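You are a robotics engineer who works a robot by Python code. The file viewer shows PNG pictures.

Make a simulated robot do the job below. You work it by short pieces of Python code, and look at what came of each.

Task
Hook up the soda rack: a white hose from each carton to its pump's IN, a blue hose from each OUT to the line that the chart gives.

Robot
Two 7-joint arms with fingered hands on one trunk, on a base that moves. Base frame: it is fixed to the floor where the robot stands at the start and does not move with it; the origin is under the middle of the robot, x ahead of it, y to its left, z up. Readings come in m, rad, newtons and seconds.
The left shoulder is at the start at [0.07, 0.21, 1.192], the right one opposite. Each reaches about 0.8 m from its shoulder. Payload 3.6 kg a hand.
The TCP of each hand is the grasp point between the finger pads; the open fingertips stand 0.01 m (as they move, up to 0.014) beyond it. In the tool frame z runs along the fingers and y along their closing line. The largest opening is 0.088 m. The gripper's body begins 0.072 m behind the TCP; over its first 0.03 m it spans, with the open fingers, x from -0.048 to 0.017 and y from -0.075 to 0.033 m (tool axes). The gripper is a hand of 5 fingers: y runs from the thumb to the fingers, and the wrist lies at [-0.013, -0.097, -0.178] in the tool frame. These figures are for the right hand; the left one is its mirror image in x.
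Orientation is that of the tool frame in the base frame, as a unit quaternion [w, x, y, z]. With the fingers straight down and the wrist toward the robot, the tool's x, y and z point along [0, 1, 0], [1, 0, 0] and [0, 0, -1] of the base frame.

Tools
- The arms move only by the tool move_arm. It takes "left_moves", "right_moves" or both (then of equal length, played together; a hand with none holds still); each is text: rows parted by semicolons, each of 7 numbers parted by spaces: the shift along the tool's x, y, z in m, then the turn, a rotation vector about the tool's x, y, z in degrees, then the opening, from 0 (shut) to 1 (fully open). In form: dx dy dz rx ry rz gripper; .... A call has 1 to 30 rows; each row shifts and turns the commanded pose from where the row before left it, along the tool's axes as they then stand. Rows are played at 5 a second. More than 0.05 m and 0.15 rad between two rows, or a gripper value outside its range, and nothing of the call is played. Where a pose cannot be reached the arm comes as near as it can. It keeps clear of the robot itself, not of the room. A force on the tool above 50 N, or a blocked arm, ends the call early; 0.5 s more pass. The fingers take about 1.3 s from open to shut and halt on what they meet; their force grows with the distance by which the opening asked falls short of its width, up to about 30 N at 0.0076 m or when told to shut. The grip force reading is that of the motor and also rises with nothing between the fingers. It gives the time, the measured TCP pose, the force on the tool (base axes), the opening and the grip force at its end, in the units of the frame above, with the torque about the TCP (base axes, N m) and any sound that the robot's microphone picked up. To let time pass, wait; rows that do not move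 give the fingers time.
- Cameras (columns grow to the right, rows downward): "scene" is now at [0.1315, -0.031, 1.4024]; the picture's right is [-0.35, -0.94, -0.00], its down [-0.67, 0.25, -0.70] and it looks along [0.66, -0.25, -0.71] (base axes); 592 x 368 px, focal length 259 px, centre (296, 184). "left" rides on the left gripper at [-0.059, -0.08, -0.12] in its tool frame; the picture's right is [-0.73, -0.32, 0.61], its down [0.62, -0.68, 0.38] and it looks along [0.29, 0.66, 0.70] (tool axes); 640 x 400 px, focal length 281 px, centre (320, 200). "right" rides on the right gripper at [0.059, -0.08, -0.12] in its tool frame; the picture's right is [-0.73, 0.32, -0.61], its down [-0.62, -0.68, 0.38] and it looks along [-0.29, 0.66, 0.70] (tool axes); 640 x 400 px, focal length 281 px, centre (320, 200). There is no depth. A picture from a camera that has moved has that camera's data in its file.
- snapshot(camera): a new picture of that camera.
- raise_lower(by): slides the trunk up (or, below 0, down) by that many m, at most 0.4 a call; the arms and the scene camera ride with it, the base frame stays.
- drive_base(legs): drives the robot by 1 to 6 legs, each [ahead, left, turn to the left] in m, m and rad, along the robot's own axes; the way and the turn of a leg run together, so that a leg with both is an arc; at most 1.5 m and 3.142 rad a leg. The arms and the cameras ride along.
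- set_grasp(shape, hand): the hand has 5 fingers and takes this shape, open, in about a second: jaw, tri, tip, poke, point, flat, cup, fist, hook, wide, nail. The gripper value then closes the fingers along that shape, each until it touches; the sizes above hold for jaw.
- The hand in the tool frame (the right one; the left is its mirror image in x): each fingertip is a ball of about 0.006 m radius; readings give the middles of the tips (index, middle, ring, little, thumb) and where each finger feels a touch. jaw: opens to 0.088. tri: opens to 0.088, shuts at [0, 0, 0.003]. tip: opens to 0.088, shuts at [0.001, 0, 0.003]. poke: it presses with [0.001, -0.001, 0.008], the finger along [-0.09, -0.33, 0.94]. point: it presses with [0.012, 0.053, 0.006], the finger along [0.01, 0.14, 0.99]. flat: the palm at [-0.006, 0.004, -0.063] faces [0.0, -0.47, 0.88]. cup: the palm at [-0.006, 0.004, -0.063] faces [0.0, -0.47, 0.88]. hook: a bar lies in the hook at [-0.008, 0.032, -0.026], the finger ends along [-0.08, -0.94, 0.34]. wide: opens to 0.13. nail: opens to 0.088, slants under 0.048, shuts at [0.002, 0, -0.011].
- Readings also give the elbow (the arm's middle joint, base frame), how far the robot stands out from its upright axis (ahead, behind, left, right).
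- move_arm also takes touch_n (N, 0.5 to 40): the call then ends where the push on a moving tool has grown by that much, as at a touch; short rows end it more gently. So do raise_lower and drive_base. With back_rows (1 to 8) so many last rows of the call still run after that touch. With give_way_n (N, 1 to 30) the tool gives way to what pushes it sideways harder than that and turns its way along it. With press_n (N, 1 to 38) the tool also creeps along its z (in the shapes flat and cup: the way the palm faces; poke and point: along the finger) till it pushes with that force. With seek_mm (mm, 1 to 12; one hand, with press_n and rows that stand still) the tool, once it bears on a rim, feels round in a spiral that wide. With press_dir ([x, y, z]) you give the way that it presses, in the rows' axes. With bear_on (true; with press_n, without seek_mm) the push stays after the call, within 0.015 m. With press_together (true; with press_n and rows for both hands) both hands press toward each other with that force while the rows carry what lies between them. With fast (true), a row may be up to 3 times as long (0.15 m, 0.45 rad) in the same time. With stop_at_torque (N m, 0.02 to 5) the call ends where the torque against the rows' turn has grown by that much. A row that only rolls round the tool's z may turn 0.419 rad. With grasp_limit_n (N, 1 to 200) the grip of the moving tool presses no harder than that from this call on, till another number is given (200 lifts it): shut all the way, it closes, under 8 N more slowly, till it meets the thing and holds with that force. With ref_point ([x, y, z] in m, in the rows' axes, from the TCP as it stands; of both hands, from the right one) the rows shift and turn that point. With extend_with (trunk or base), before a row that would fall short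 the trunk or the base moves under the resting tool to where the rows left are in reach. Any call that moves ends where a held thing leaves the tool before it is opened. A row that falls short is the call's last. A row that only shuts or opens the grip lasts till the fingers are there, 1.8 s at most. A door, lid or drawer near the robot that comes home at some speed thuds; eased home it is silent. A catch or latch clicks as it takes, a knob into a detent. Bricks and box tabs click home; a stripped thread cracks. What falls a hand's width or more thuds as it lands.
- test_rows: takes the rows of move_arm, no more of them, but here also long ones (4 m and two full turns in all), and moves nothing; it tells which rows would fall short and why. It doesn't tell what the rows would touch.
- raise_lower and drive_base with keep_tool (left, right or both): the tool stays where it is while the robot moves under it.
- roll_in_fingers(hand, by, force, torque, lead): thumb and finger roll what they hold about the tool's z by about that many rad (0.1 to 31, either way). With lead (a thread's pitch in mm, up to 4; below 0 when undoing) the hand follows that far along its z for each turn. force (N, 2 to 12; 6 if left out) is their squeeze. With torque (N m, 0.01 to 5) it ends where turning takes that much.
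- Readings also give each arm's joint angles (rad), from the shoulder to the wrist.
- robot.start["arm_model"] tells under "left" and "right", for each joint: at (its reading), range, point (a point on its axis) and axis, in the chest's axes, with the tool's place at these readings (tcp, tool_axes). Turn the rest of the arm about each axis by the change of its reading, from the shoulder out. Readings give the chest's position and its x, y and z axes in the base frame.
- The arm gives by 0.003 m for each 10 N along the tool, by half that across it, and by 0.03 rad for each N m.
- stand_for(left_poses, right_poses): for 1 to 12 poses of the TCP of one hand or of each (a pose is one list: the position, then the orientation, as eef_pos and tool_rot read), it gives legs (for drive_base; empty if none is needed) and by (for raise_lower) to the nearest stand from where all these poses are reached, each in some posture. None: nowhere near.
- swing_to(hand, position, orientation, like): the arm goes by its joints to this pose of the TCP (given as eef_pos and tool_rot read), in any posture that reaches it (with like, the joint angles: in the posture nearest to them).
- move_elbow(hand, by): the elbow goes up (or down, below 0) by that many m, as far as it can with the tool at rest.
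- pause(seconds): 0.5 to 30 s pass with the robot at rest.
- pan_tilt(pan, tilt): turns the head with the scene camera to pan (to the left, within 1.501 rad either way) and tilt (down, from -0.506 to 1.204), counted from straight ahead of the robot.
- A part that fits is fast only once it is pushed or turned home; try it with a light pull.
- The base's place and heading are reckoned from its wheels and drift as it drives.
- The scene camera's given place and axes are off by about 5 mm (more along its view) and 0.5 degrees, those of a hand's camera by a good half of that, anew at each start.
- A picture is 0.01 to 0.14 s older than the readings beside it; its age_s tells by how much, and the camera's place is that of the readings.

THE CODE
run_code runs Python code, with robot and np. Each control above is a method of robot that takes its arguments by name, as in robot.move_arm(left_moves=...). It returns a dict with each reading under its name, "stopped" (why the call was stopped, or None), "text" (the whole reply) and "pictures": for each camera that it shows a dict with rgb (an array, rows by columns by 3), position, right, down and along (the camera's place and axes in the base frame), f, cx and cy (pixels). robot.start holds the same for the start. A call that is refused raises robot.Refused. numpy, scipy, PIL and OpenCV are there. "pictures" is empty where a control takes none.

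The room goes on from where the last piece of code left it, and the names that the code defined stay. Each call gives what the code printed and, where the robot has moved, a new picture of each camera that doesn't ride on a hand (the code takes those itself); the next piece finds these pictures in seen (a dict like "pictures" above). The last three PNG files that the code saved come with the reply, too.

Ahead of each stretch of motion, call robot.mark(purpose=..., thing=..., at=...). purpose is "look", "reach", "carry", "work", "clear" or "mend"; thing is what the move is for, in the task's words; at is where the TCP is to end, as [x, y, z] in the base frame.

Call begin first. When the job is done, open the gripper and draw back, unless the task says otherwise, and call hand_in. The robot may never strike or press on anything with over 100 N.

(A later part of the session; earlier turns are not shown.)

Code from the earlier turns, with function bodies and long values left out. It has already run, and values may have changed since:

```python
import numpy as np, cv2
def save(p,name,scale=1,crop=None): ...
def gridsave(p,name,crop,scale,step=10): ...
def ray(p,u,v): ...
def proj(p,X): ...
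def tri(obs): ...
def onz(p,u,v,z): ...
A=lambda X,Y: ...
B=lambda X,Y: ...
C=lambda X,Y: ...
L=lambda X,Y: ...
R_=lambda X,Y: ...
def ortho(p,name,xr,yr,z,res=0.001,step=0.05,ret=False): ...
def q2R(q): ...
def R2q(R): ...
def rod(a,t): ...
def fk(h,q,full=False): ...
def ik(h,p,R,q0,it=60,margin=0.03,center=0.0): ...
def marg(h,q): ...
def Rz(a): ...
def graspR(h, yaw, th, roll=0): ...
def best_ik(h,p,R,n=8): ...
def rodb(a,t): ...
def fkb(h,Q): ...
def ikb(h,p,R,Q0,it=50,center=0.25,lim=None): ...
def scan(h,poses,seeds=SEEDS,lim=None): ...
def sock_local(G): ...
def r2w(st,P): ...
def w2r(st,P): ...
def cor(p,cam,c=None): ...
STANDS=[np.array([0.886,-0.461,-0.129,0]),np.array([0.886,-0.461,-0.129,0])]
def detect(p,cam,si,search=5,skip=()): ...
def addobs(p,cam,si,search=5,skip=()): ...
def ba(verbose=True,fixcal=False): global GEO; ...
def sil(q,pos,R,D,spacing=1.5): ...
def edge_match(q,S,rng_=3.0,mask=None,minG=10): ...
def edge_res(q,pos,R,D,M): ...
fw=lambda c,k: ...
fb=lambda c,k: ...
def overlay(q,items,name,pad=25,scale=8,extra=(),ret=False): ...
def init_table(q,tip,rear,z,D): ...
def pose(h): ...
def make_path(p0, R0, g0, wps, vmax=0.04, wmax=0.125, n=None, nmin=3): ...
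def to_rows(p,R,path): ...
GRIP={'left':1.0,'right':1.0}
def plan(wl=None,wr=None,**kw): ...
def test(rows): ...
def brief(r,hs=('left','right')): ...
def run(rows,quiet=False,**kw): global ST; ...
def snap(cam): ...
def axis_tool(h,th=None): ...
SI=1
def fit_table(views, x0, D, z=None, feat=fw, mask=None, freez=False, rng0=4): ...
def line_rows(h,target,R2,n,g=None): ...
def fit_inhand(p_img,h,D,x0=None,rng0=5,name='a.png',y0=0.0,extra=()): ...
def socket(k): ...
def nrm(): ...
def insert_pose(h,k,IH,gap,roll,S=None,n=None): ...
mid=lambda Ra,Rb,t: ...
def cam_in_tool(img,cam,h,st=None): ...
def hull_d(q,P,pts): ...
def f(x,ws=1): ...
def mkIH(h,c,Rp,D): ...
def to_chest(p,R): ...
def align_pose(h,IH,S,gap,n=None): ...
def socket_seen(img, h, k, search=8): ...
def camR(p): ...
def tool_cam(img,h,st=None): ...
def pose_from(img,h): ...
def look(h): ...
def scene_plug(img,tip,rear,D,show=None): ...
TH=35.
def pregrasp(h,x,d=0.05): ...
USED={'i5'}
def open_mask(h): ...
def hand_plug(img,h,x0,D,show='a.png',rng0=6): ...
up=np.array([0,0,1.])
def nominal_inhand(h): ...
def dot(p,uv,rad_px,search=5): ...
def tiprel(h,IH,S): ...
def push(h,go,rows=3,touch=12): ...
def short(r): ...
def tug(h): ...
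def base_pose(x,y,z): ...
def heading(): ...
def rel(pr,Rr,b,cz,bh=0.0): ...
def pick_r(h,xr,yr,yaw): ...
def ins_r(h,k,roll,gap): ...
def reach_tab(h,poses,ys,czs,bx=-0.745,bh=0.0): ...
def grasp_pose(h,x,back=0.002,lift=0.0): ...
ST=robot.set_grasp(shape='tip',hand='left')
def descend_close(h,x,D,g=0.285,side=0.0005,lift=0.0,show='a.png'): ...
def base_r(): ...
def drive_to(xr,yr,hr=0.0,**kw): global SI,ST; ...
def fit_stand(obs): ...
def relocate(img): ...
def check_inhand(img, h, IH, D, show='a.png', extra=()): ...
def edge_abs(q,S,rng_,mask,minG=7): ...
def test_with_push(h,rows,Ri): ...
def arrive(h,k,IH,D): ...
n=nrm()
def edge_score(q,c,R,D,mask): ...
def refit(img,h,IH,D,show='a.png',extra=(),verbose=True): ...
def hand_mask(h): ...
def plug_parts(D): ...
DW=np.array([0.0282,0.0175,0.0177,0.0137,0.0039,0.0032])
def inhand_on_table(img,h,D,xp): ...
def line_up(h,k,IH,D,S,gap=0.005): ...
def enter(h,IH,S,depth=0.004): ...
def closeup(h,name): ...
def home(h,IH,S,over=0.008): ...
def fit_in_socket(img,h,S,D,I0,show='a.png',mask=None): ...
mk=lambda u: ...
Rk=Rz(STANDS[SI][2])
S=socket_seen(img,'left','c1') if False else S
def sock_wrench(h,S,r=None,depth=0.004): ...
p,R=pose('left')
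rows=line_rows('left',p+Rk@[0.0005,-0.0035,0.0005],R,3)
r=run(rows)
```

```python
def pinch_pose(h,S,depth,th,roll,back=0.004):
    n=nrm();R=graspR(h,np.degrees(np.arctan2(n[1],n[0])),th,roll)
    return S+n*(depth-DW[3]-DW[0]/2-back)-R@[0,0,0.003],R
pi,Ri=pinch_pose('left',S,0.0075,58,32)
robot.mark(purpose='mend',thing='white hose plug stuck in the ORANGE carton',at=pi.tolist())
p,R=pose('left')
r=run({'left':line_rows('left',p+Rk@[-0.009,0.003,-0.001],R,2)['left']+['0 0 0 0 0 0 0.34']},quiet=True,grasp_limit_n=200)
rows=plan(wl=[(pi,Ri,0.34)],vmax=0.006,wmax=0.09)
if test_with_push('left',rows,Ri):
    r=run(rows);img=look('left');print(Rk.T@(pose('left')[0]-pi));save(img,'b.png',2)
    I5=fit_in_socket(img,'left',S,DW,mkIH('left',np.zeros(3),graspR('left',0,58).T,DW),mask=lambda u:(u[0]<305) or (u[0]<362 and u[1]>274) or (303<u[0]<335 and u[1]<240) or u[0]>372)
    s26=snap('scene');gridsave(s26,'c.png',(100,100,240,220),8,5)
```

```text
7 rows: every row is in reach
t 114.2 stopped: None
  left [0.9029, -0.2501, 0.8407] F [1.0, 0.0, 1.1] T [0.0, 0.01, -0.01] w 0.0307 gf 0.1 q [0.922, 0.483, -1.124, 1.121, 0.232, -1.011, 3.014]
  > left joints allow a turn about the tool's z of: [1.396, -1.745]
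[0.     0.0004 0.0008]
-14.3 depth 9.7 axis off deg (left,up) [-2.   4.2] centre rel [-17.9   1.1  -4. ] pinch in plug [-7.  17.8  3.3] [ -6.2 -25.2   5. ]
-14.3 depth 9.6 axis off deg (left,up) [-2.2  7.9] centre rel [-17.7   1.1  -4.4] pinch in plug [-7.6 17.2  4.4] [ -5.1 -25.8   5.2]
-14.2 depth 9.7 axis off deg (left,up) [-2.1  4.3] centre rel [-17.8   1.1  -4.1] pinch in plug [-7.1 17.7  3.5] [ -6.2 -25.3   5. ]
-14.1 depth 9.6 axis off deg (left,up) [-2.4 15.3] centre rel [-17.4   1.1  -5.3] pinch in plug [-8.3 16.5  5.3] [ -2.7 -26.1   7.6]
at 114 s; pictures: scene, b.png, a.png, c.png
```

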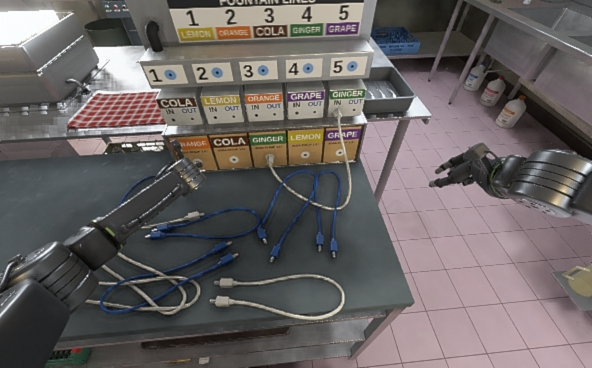

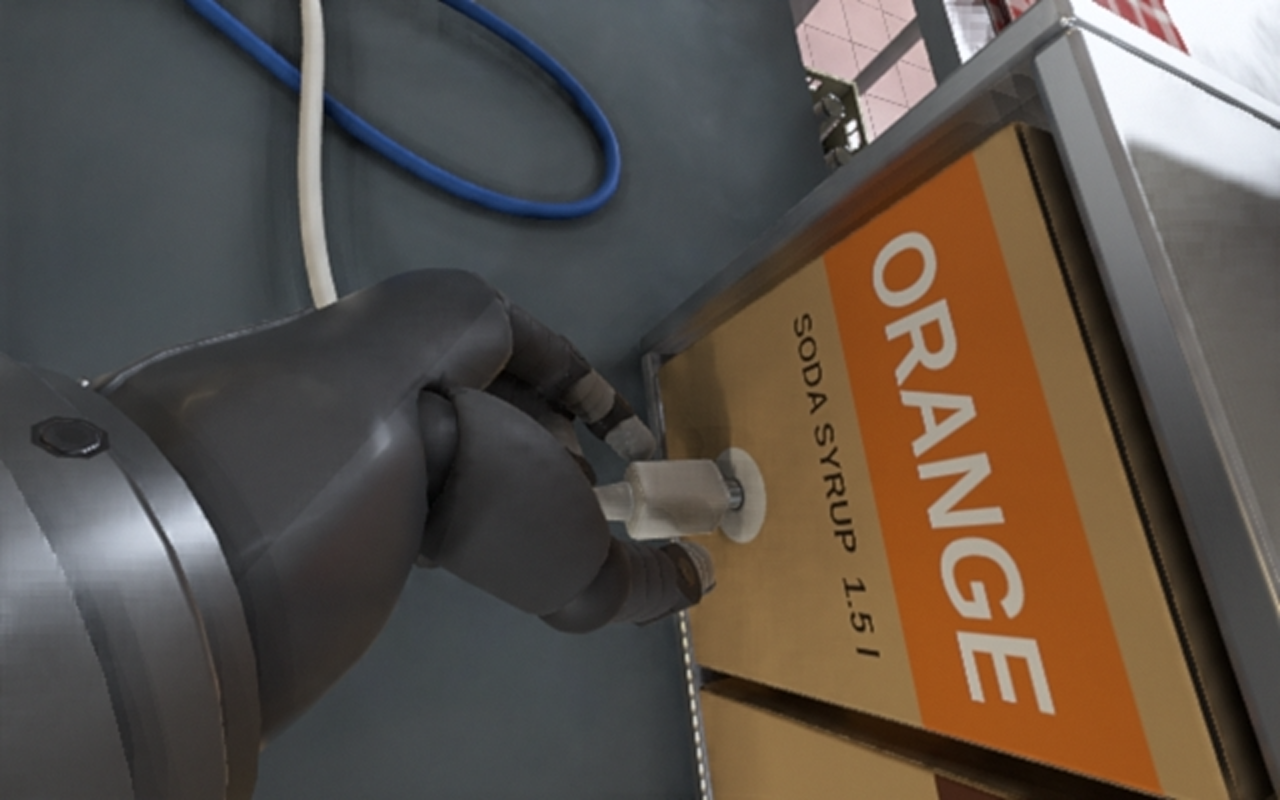

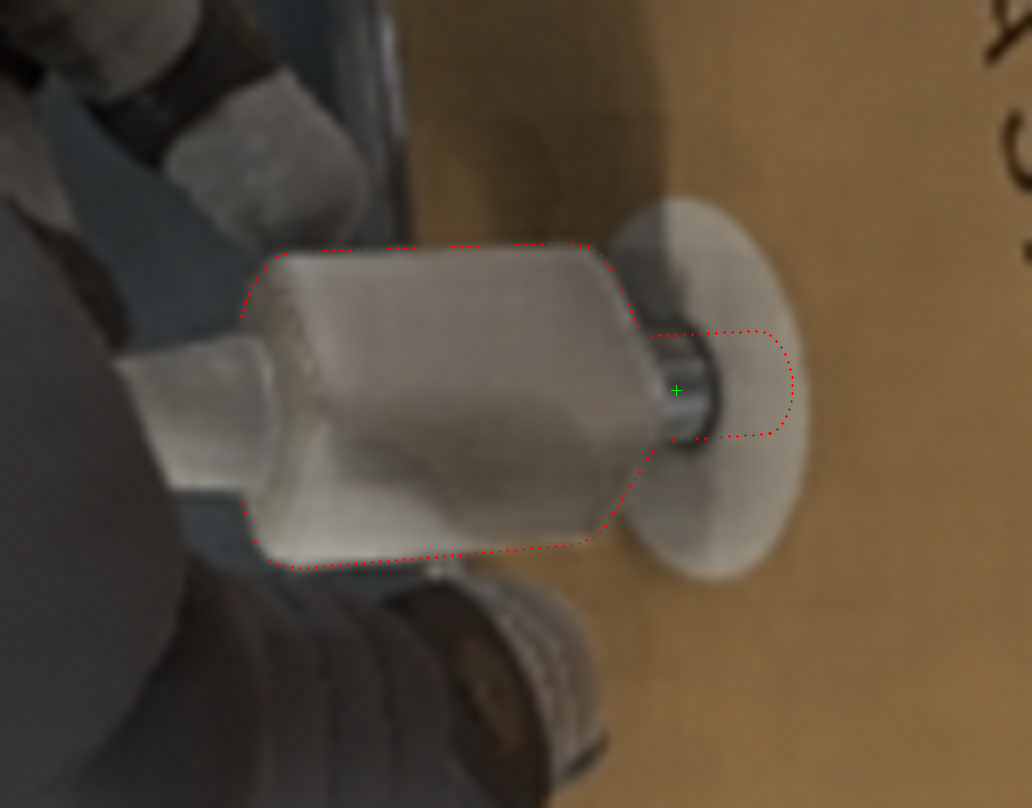

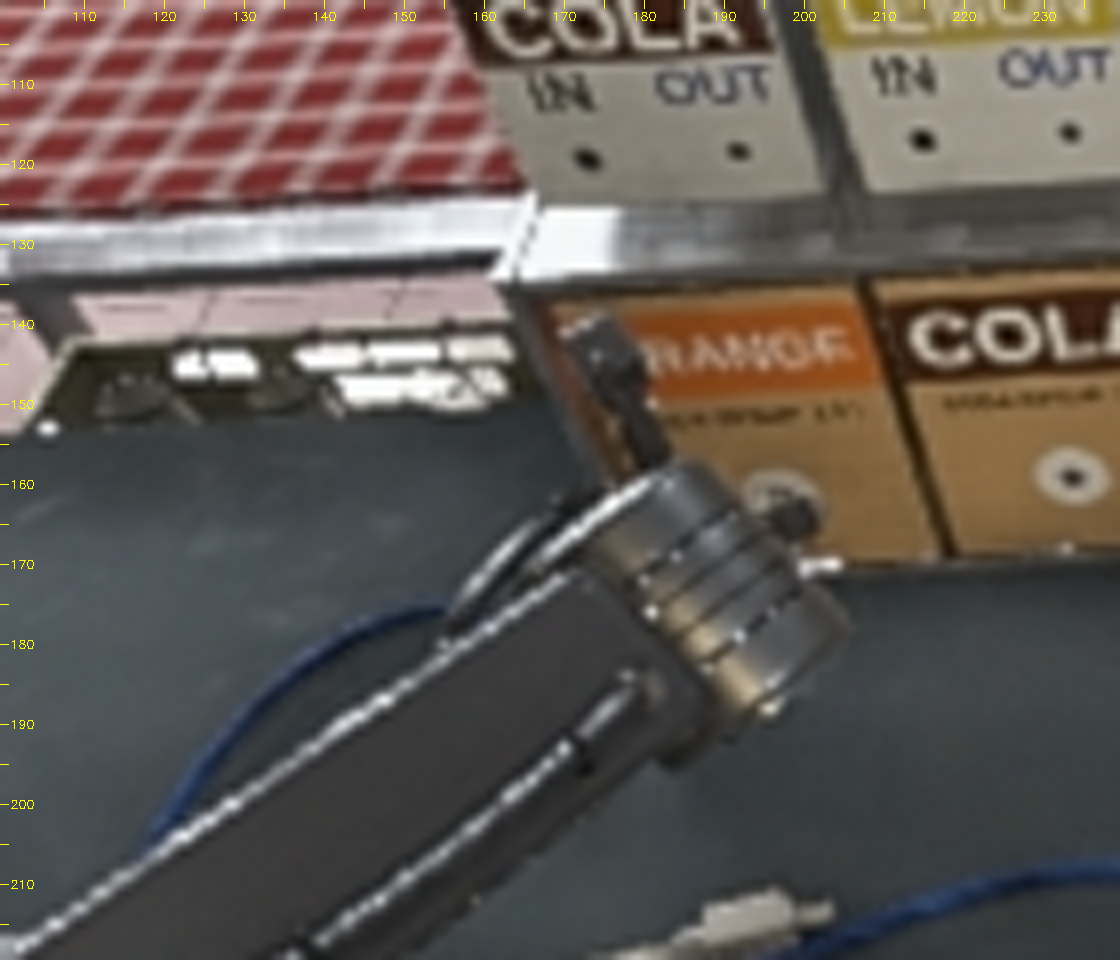

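```python
p,R=pose('left')
rows={'left':line_rows('left',p+Rk@[0.001,0.0007,-0.004],R,1,g=0.34)['left']+['0 0 0 0 0 0 0']}
r=run(rows);print(np.array(r['left_fingertips'])[[0,4]],sock_wrench('left',S))
img=closeup('left','b.png')
robot.mark(purpose='work',thing='white hose plug into the ORANGE carton',at=(pose('left')[0]+n*0.007).tolist())
p,R=pose('left')
r=run(line_rows('left',p+Rk@[0.016,0,0],R,6),touch_n=22);print(np.array(r['left_fingertips'])[[0,4]],sock_wrench('left',S),Rk.T@(pose('left')[0]-p))
img=closeup('left','a.png')
```

```text
t 116.5 stopped: None
  left [0.9011, -0.2518, 0.8365] F [-0.5, -0.7, 1.7] T [0.03, 0.01, -0.04] w 0.007 gf 29.4 q [0.902, 0.471, -1.089, 1.107, 0.213, -1.004, 2.995]
  > left_touch: [[-0.0002, 0.0092, 0.0042], -, -, -, [-0.0011, -0.0084, 0.0023]]
  > left joints allow a turn about the tool's z of: [1.396, -1.745]
[[-0.0002  0.012   0.0036]
 [-0.0005 -0.0104  0.0018]] (array([-0.3966, -0.7634,  1.7   ]), array([ 0.0263,  0.069 , -0.0158]))
t 118.3 stopped: stopped in row 6 (left hand): the force on the tool changed by as much as was asked; the commanded pose now lies on the row's line, as far along as the tool got
  left [0.9054, -0.252, 0.8394] F [-7.2, 1.2, 7.3] T [-0.01, 0.07, -0.01] w 0.0078 gf 30.5 q [0.848, 0.412, -0.925, 1.068, 0.147, -1.009, 2.88]
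  > left_touch: [[0.0004, 0.0115, 0.0043], -, -, -, [0.0033, -0.0054, 0.0004]]
  > left joints allow a turn about the tool's z of: [1.396, -1.571]
  > stopped in row 6 (left hand): the force on the tool changed by as much as was asked; the commanded pose now lies on the row's line, as far along as the tool got
[[ 0.0002  0.0136  0.0039]
 [ 0.0033 -0.0089  0.0005]] (array([-7.2972,  0.1753,  7.3   ]), array([-0.0226,  0.2561, -0.0174])) [ 0.0044 -0.0025  0.0037]
at 118 s; pictures: scene, b.png, a.png
```

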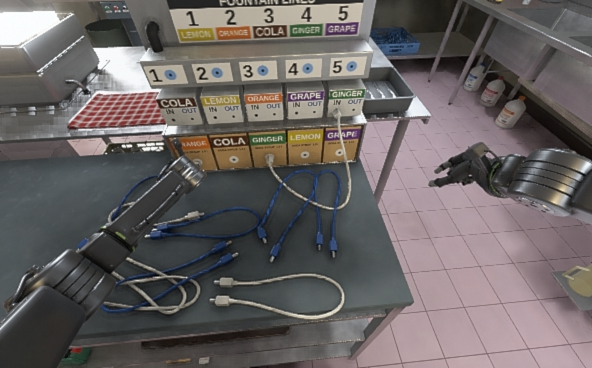

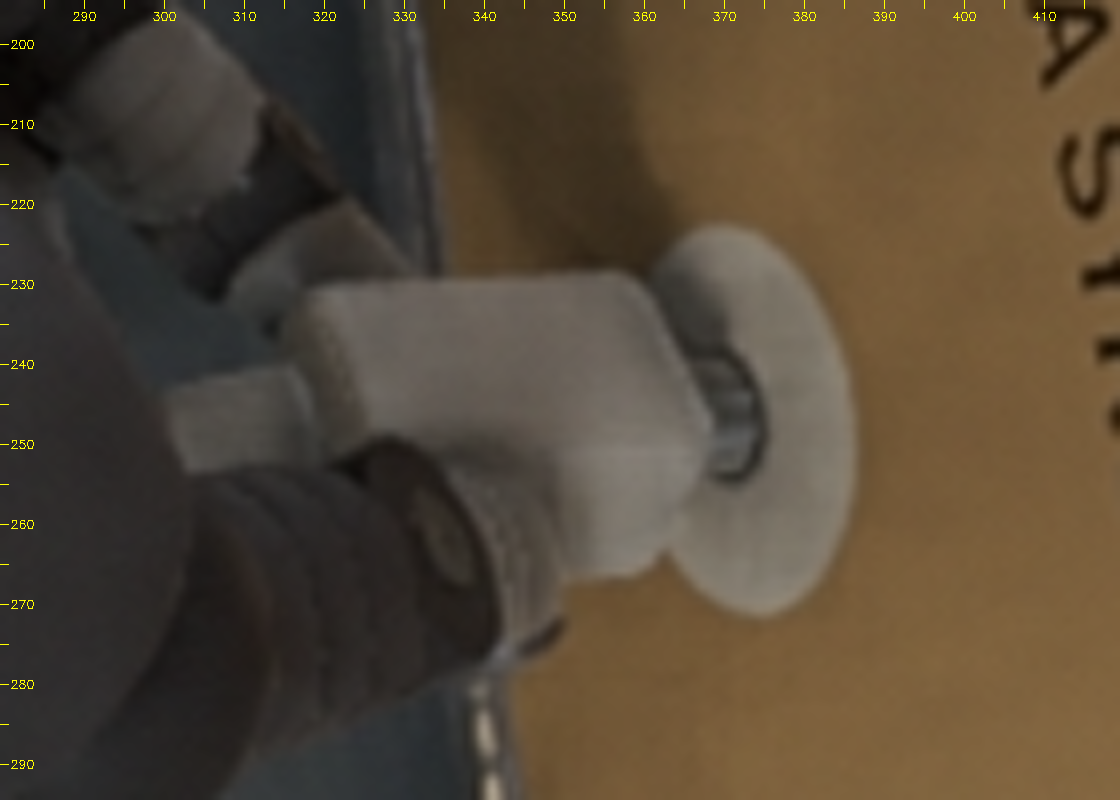

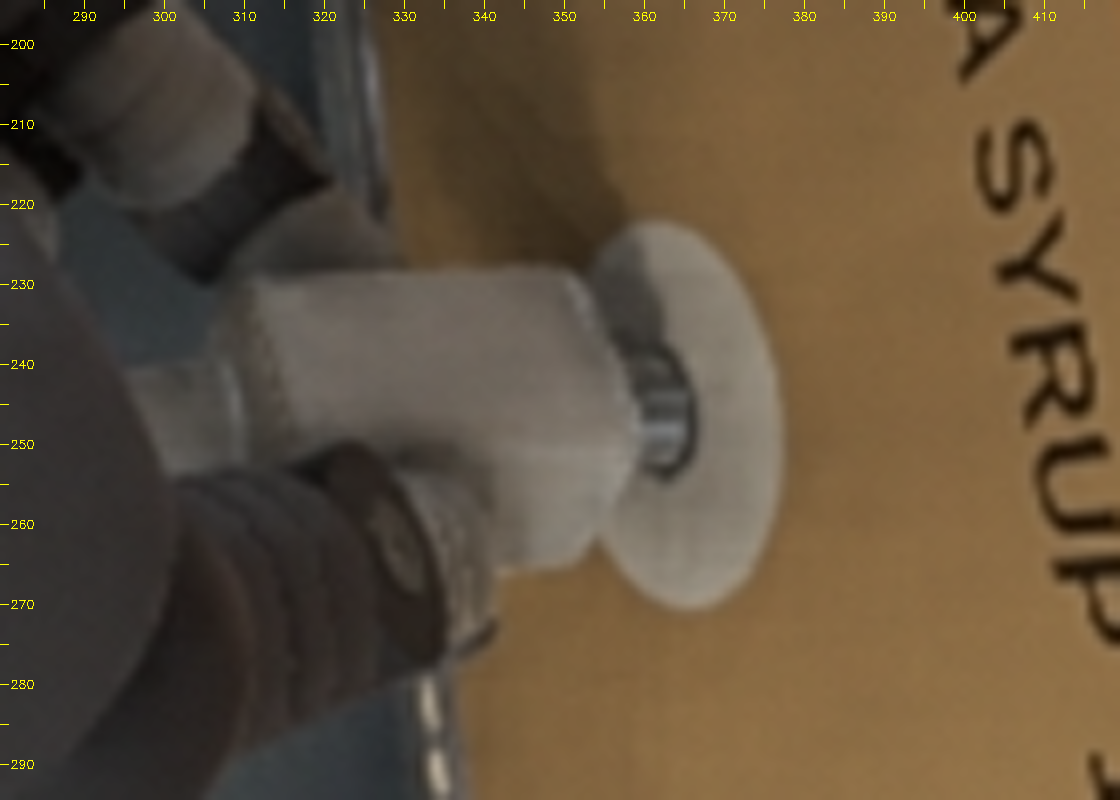

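```python
def square_push(h,S,steps=5,fmax=17,fwd=0.0025,verbose=True):
    Rk=Rz(STANDS[SI][2]);p0=pose(h)[0]
    for i in range(steps):
        F,M=sock_wrench(h,S);p,R=pose(h);L_=max(0.015,(S-p)@nrm()+0.004)
        d=np.array([fwd if -F[0]<fmax-3 else (0.0 if -F[0]>fmax else fwd/3),np.clip(-M[2]/(L_*1700),-0.003,0.003),np.clip(M[1]/(L_*2100),-0.0045,0.0045)])
        rows=line_rows(h,p+Rk@d,R,1);rows[h]+=['0 0 0 0 0 0 0']*2
        r=run(rows,quiet=True);F,M=sock_wrench(h,S);heard=[l for l in r['text'].split('\n') if 'heard' in l]
        if verbose:print('step',(d*1e3).round(1),'F',F.round(1),'M',M.round(2),'moved',(Rk.T@(pose(h)[0]-p0)*1e3).round(1),(np.array(r[h+'_fingertips'])[[0,4]]*1e3).round(0).tolist(),heard);short(r)
        if heard:return True
    return False
ok=square_push('left',S,4,fwd=0.002)
img=closeup('left','a.png')
```

```text
step [2.  0.3 4.5] F [-10.3  -1.8   1.5] M [-0.04  0.11  0.04] moved [0.3 0.  2.7] [[0.0, 14.0, 4.0], [4.0, -8.0, 1.0]] []
step [ 2.  -0.8  1.9] F [-12.6  -1.   -2.1] M [-0.07  0.02  0.07] moved [1.5 1.8 4.5] [[0.0, 14.0, 4.0], [4.0, -8.0, 1.0]] []
step [ 2.  -1.5  0.4] F [-17.1   0.4  -2.6] M [-0.03  0.03  0.05] moved [2.5 0.6 3.9] [[0.0, 15.0, 4.0], [5.0, -7.0, 1.0]] []
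step [ 0.  -1.2  0.7] F [-16.4   1.5  -2.7] M [ 0.01 -0.01  0.08] moved [1.4 1.  4.8] [[0.0, 15.0, 4.0], [5.0, -7.0, -0.0]] []
at 121 s; pictures: scene, a.png
```

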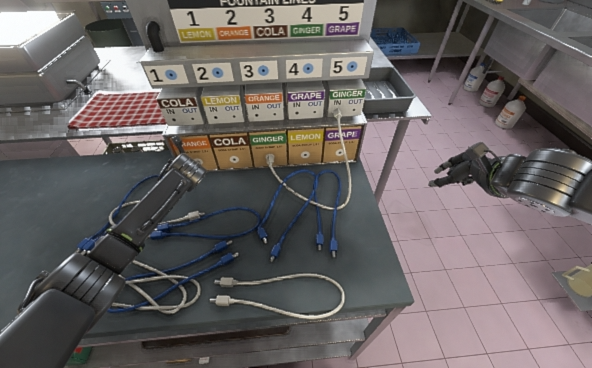

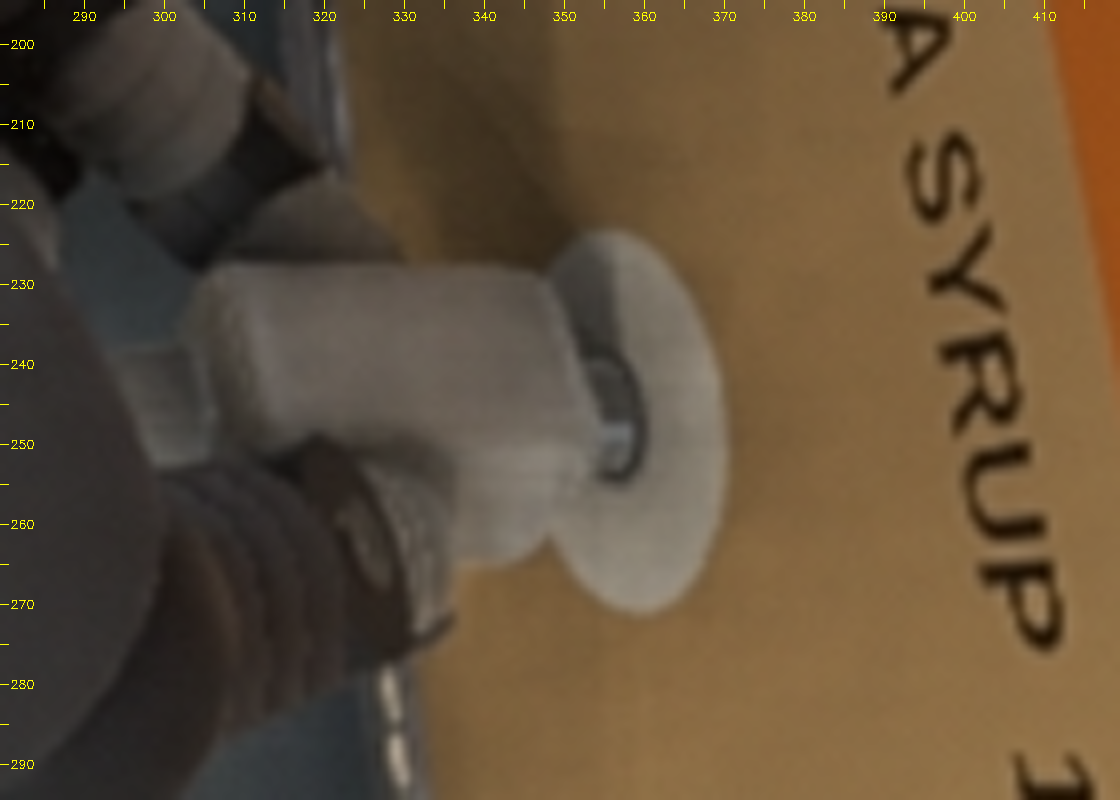

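```python
p0=pose('left')[0]
for d in ([0,-0.003,0.0003],[0,-0.0025,0.0]):
    p,R=pose('left');rows=line_rows('left',p+Rk@np.array(d),R,2);rows['left']+=['0 0 0 0 0 0 0']*2
    r=run(rows,quiet=True);F,M=sock_wrench('left',S);heard=[l for l in r['text'].split('\n') if 'heard' in l]
    print('F',F.round(1),'M',M.round(2),'moved',(Rk.T@(pose('left')[0]-p0)*1e3).round(1),(np.array(r['left_fingertips'])[[0,4]]*1e3).round(0).tolist(),heard)
    if heard or M[2]<-0.02 or F[0]>-12:break
img=closeup('left','a.png')
```

```text
F [-16.    3.6  -1.9] M [ 0.    0.01 -0.03] moved [ 0.8 -3.1  0. ] [[-1.0, 17.0, 4.0], [4.0, -6.0, -0.0]] []
at 122 s; pictures: scene, a.png
```

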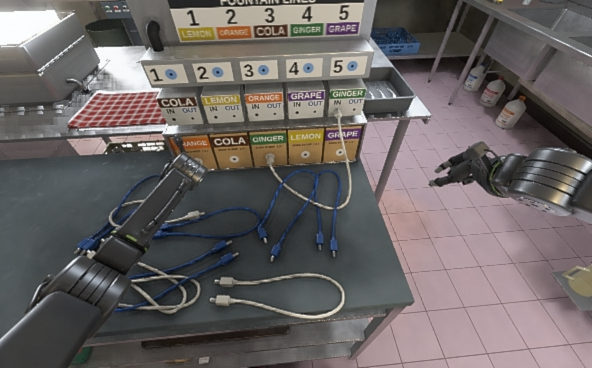

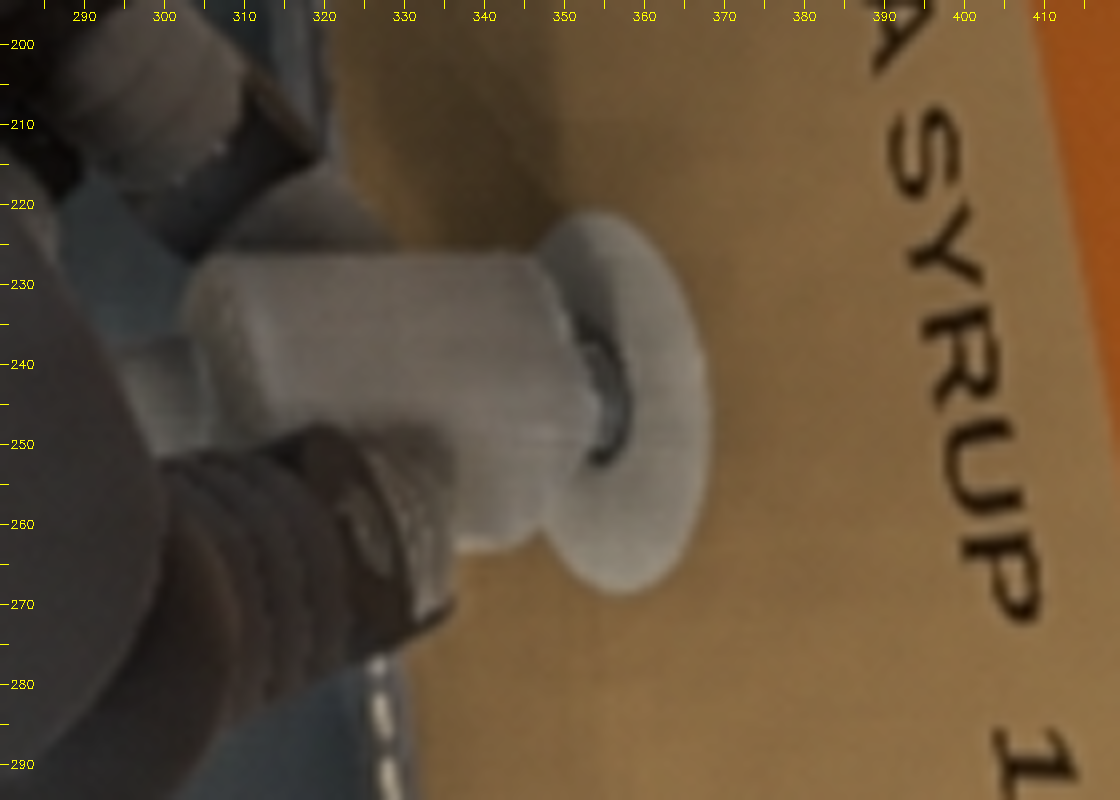

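```python
ok=square_push('left',S,3,fmax=23,fwd=0.003)
img=closeup('left','a.png')
```

```text
step [3.  0.1 0.5] F [-14.9   2.7  -2.4] M [0.02 0.07 0.02] moved [ 4.2 -1.3  0.6] [[-0.0, 17.0, 4.0], [4.0, -6.0, -0.0]] ['heard: snap']
at 123 s; pictures: scene, a.png
```

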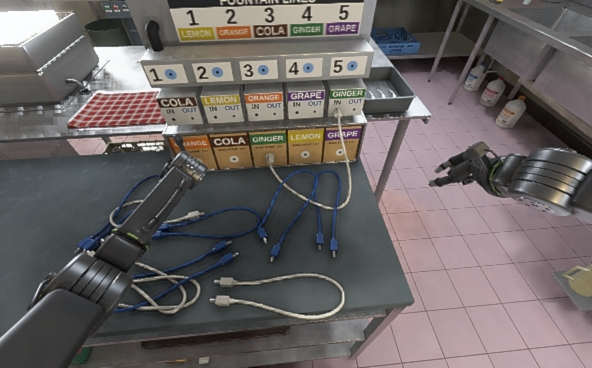

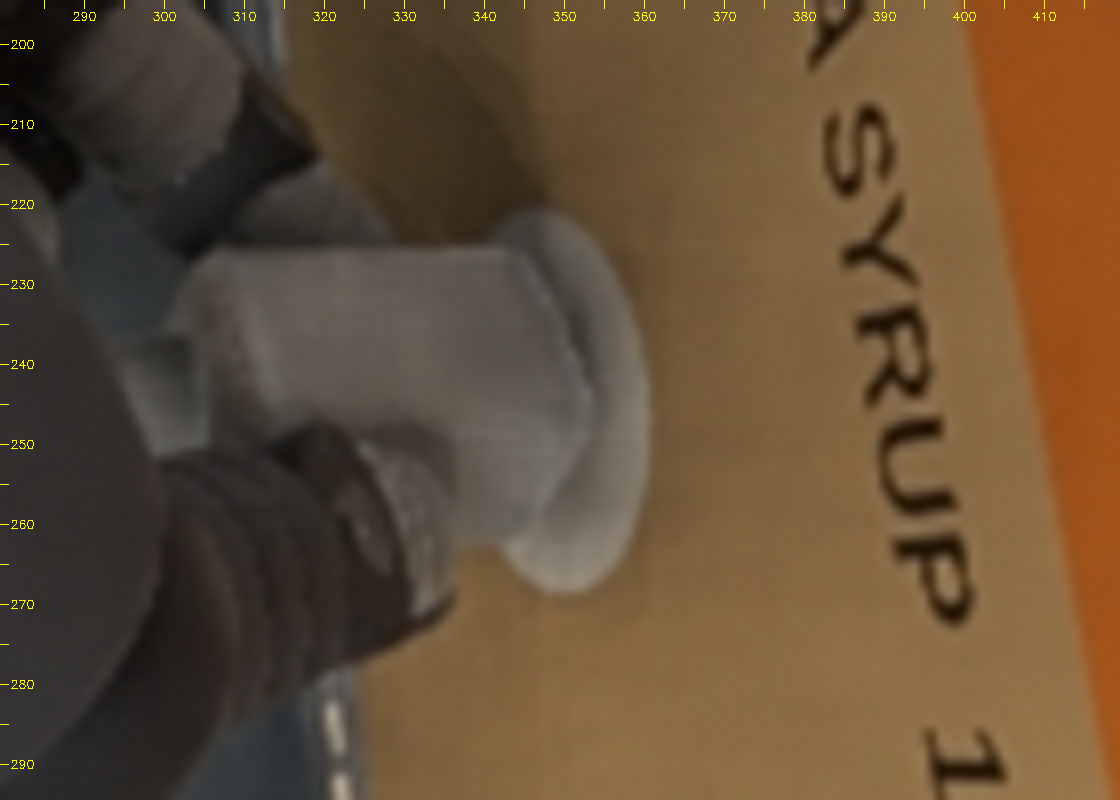

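```python
USED.add('c1')
def tug(h,lat=None):
    n=nrm();p,R=pose(h);Rk=Rz(STANDS[SI][2]);F=Rk.T@np.array(ST[h+'_contact_force'])
    d=np.r_[-np.clip((-F[0]+2.5)/1600,0.002,0.013),np.clip(F[1:]/1100,-0.005,0.005)]
    rows=line_rows(h,p+Rk@d,R,2);rows[h]+=['0 0 0 0 0 0 0']
    r=run(rows,quiet=True);dd=(pose(h)[0]-p)@n;F2=Rk.T@np.array(r[h+'_contact_force'])
    print('tug: moved mm',round(dd*1e3,1),'F',F2.round(1),[l for l in r['text'].split('\n') if 'heard' in l]);return dd,F2[0]
d,F2=tug('left');img=closeup('left','b.png')
p,R=pose('left');GRIP['left']=0.32
hov=r2w(STANDS[SI],[-0.2,0.3,0.96]);Rh=graspR('left',np.degrees(STANDS[SI][2])-65,TH)
robot.mark(purpose='clear',thing='white hose plug in the ORANGE carton',at=hov.tolist())
rows=plan(wl=[(p-R[:,2]*0.015+up*0.018,mid(R,graspR('left',np.degrees(STANDS[SI][2]),35,32),0.3),0.32),(p-n*0.08+up*0.09,mid(R,Rh,0.4),0.32),(hov,Rh,0.32)])
rows['left']=['0 0 0 0 0 0 0.32']+rows['left']
if d>-0.006:
    r=run(rows);s27=snap('scene');l27=look('left');save(s27,'a.png',3);save(l27,'c.png',2)
```

```text
tug: moved mm -2.8 F [6.5 1.2 2. ] []
t 129.3 stopped: None
  left [0.7373, -0.1517, 0.9598] F [-0.2, -0.3, 0.2] T [0.01, -0.02, 0.01] w 0.03 gf 0.1 q [0.623, 1.316, -0.768, 1.944, 0.958, -0.726, 1.363]
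  > left joints allow a turn about the tool's z of: [0.349, -2.269]
at 129 s; pictures: scene, b.png, a.png, c.png
```

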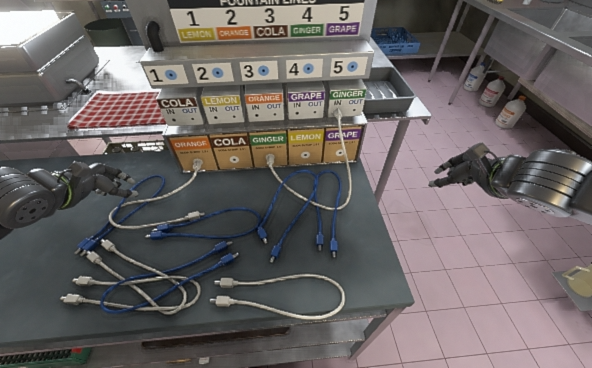

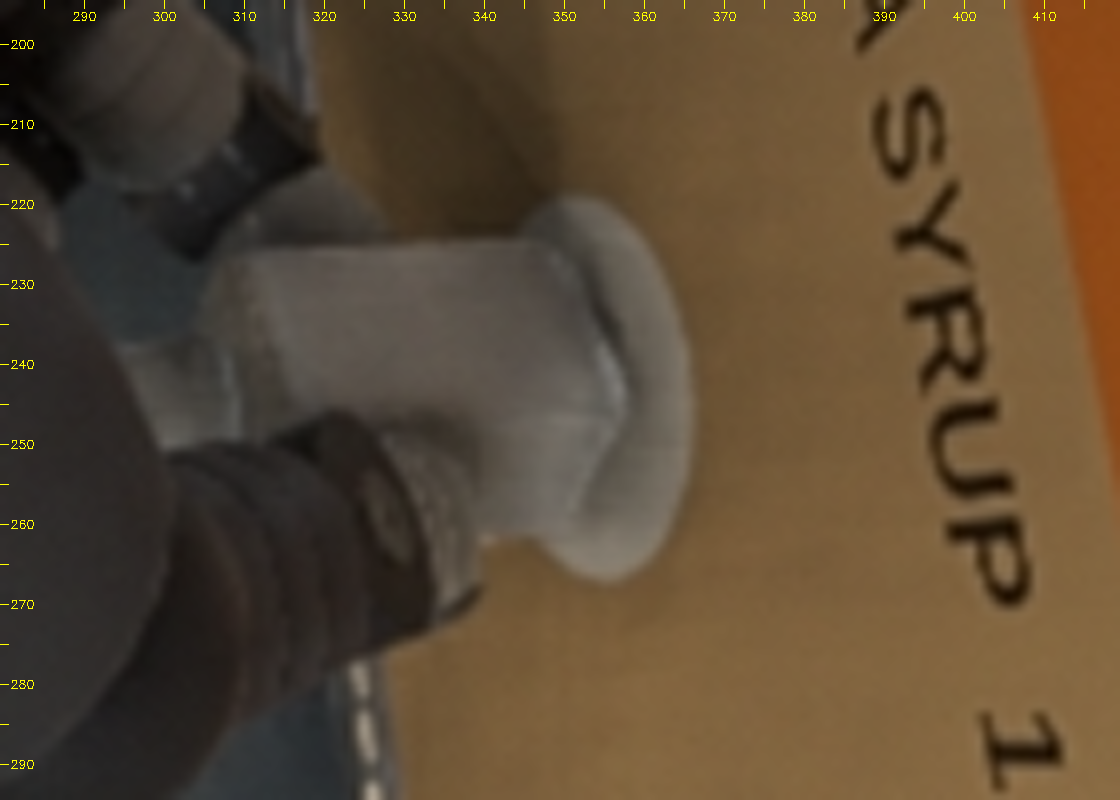

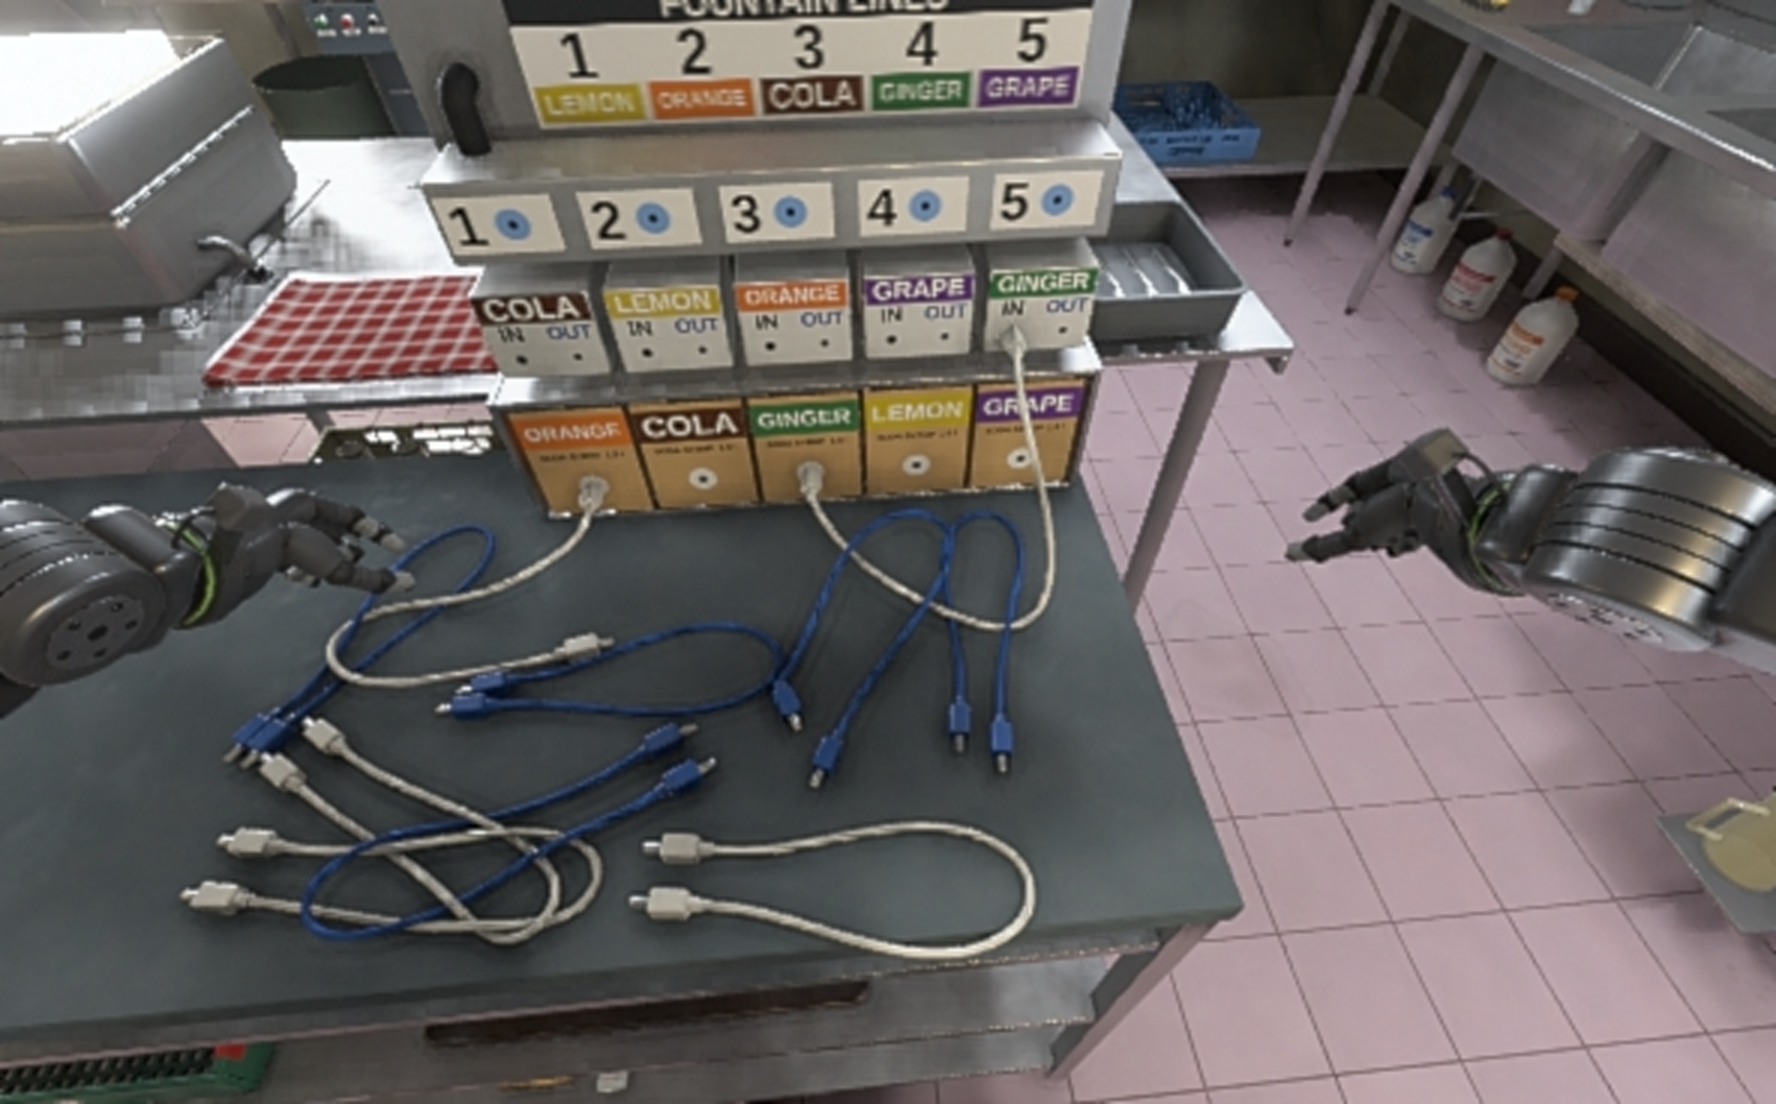

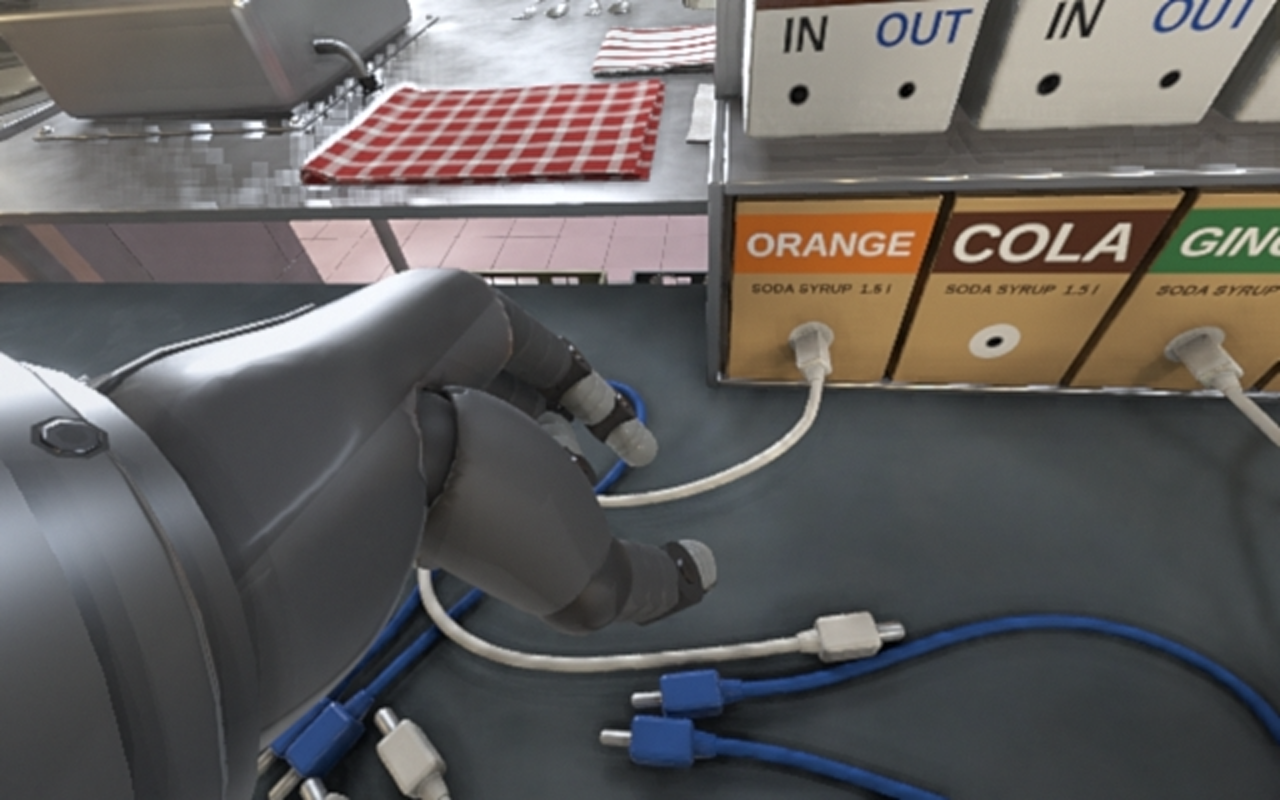

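```python
print(list(addobs(l27,'left',SI,6,skip=USED)),list(addobs(s27,'scene',SI,3,skip=USED)));ba()
def rortho(img,cam,name,xr,yr,z=0.795,res=0.0004,step=0.02):
    q=cor(img,cam);st=STANDS[SI];q2=dict(q);q2['position']=w2r(st,q['position'])
    for k in ('right','down','along'):q2[k]=Rz(st[2]).T@q[k]
    return ortho(q2,name,xr,yr,z,res,step)
q=cor(l27,'left');x0=init_table(q,(903/2,630/2),(800/2,641/2),0.799,DW)
xp,rms,nn=fit_table([q],x0,DW,rng0=3);print(xp,np.degrees(xp[2]-STANDS[SI][2]),w2r(STANDS[SI],xp[[0,1,3]]),rms)
for u,v in ((880,657),(840,672),(800,681),(760,687)):
    print(Rz(xp[2]).T@(onz(q,u/2,v/2,0.794)-xp[[0,1,3]]))
overlay(q,[(xp[[0,1,3]],Rz(xp[2]),DW)],'a.png',50,7)
```

```text
['i1', 'o1', 'c2', 'i2', 'o2'] ['i1', 'o1', 'l1', 'c2', 'i2', 'o2', 'l2', 'i3', 'o3', 'l3', 'c4', 'i4', 'o4', 'l4', 'c5', 'o5', 'l5']
GEO [ 0.112   0.8371  0.013   0.9832  0.0251 -0.025   0.028   1.0992 -0.0049] [0.0001 0.0008 0.0003 0.0008 0.0001 0.0001 0.0004 0.0008 0.0001]
scene [ 0.0015  0.0022  0.0019  0.0046 -0.0033  0.0042] [0.0008 0.0012 0.0011 0.0016 0.001  0.0009]
left [-0.0001  0.0016 -0.0003  0.0005 -0.0019  0.0002] [0.0007 0.0006 0.0009 0.0016 0.0014 0.0011]
right [ 0.002   0.0003  0.0069 -0.0005 -0.0019  0.0066] [0.0004 0.0004 0.0008 0.001  0.001  0.0009]
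stands [[ 0.902  -0.4709 -0.134  -0.    ]
 [ 0.8991 -0.4745 -0.1393  0.0002]
 [ 0.8985 -0.4759 -0.1413 -0.0002]] [0.0008 0.0007 0.0016 0.0003 0.0005 0.0003 0.001  0.0003 0.0006 0.0005 0.0015 0.0003]
rms [0.06, 0.06, 0.03, 0.03, 0.05, 0.04, 0.02, 0.04, 0.04, 0.03, 0.06, 0.03, 0.05, 0.07, 0.03, None, 0.05, 0.0, 0.03, 0.04]
[ 0.7524 -0.2354 -1.5051  0.7992] -78.14267622155077 [-0.1785  0.2176  0.7994] 0.24
[ 0.0147 -0.0095 -0.0052]
[-0.0065 -0.014  -0.0052]
[-0.0265 -0.0158 -0.0052]
[-0.046  -0.0162 -0.0052]
at 129 s; pictures: a.png
```

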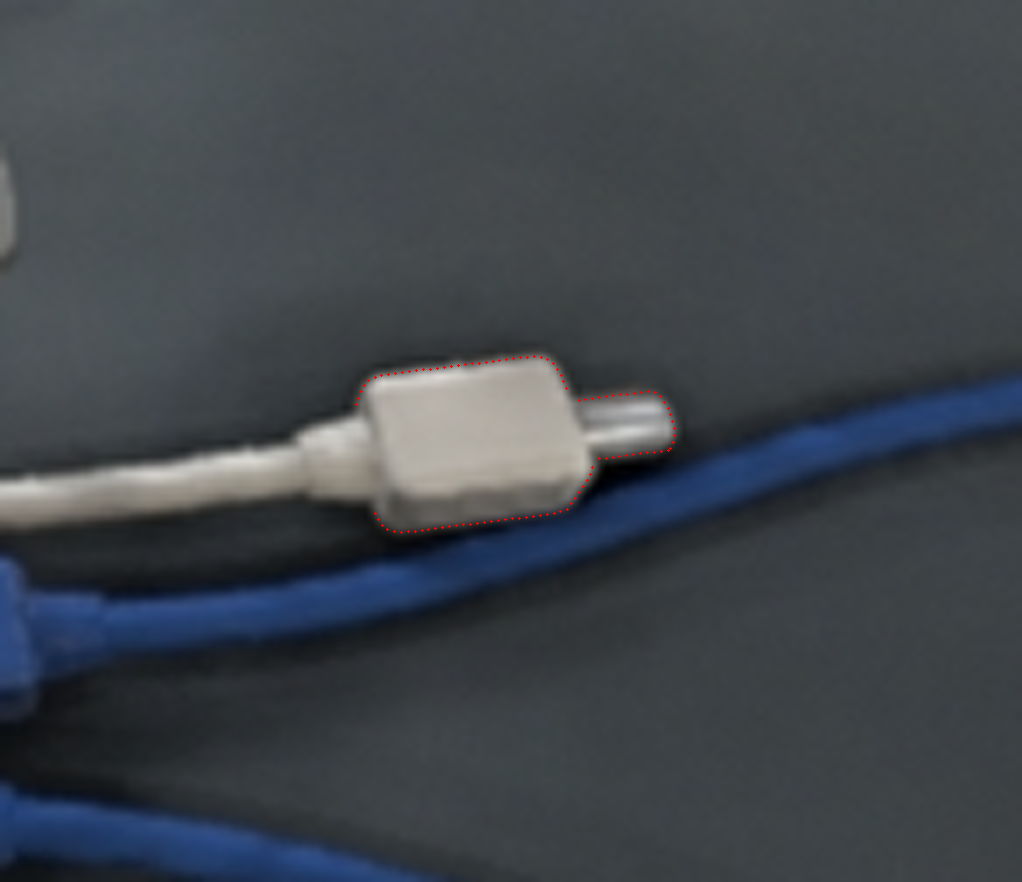

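```python
TH=40.
def grasp_pose(h,x,back=0.0035,lift=0.0):
    R=graspR(h,np.degrees(x[2]),TH);a=Rz(x[2])@[1,0,0]
    tip=np.r_[x[:2]-back*a[:2],0.7983+lift]
    return tip-R@[0,0,0.003],R
def nominal_inhand(h):
    Rg=graspR(h,0,TH);return Rg.T@np.array([0.0054,0,-0.0015]),Rg.T
pg,Rg=grasp_pose('left',xp);yv=Rz(xp[2])@[0,1,0]
robot.mark(purpose='reach',thing='other end of the white ORANGE hose',at=(pg+yv*0.017).tolist())
rows=plan(wl=[(pg+up*0.035-Rz(xp[2])@[0.015,0,0],Rg,0.32),(pg+up*0.0075+yv*0.001,Rg,0.32)],vmax=0.03)
p,R=pose('left');extra=to_rows(pg+up*0.0075+yv*0.001,Rg,[(pg+up*z+yv*y,Rg,0.32) for y,z in ((0.007,0.0072),(0.014,0.007),(0.020,0.006),(0.020,0.004))])
rows['left']+=extra
t_=test(rows)
if 'every row' in t_['text']:
    r=run(rows);img=look('left');gridsave(img,'b.png',(240,170,440,340),6)
    x1=xp.copy();x1[:2]+=yv[:2]*0.015
    xh,_,_=hand_plug(img,'left',x1,DW,rng0=7)
```

```text
12 rows: every row is in reach
left fingertips at the last pose, as now bent (base frame): [[0.793, -0.23, 0.803], [0.768, -0.199, 0.831], [0.765, -0.185, 0.827], [0.763, -0.174, 0.826], [0.753, -0.233, 0.804]]
t 132.1 stopped: None
  left [0.7737, -0.2299, 0.8045] F [-0.4, -0.2, 1.1] T [-0.01, 0.0, 0.03] w 0.03 gf 0.1 q [0.653, 0.911, -1.018, 1.429, 1.244, -0.372, 0.749]
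  > left joints allow a turn about the tool's z of: [0.0, -2.094]
hand plug [ 0.759  -0.2384 -1.0697  0.7992] yaw -61.3 shift mm [-8.4 -4.1] 0.84 41
at 132 s; pictures: scene, b.png, a.png
```

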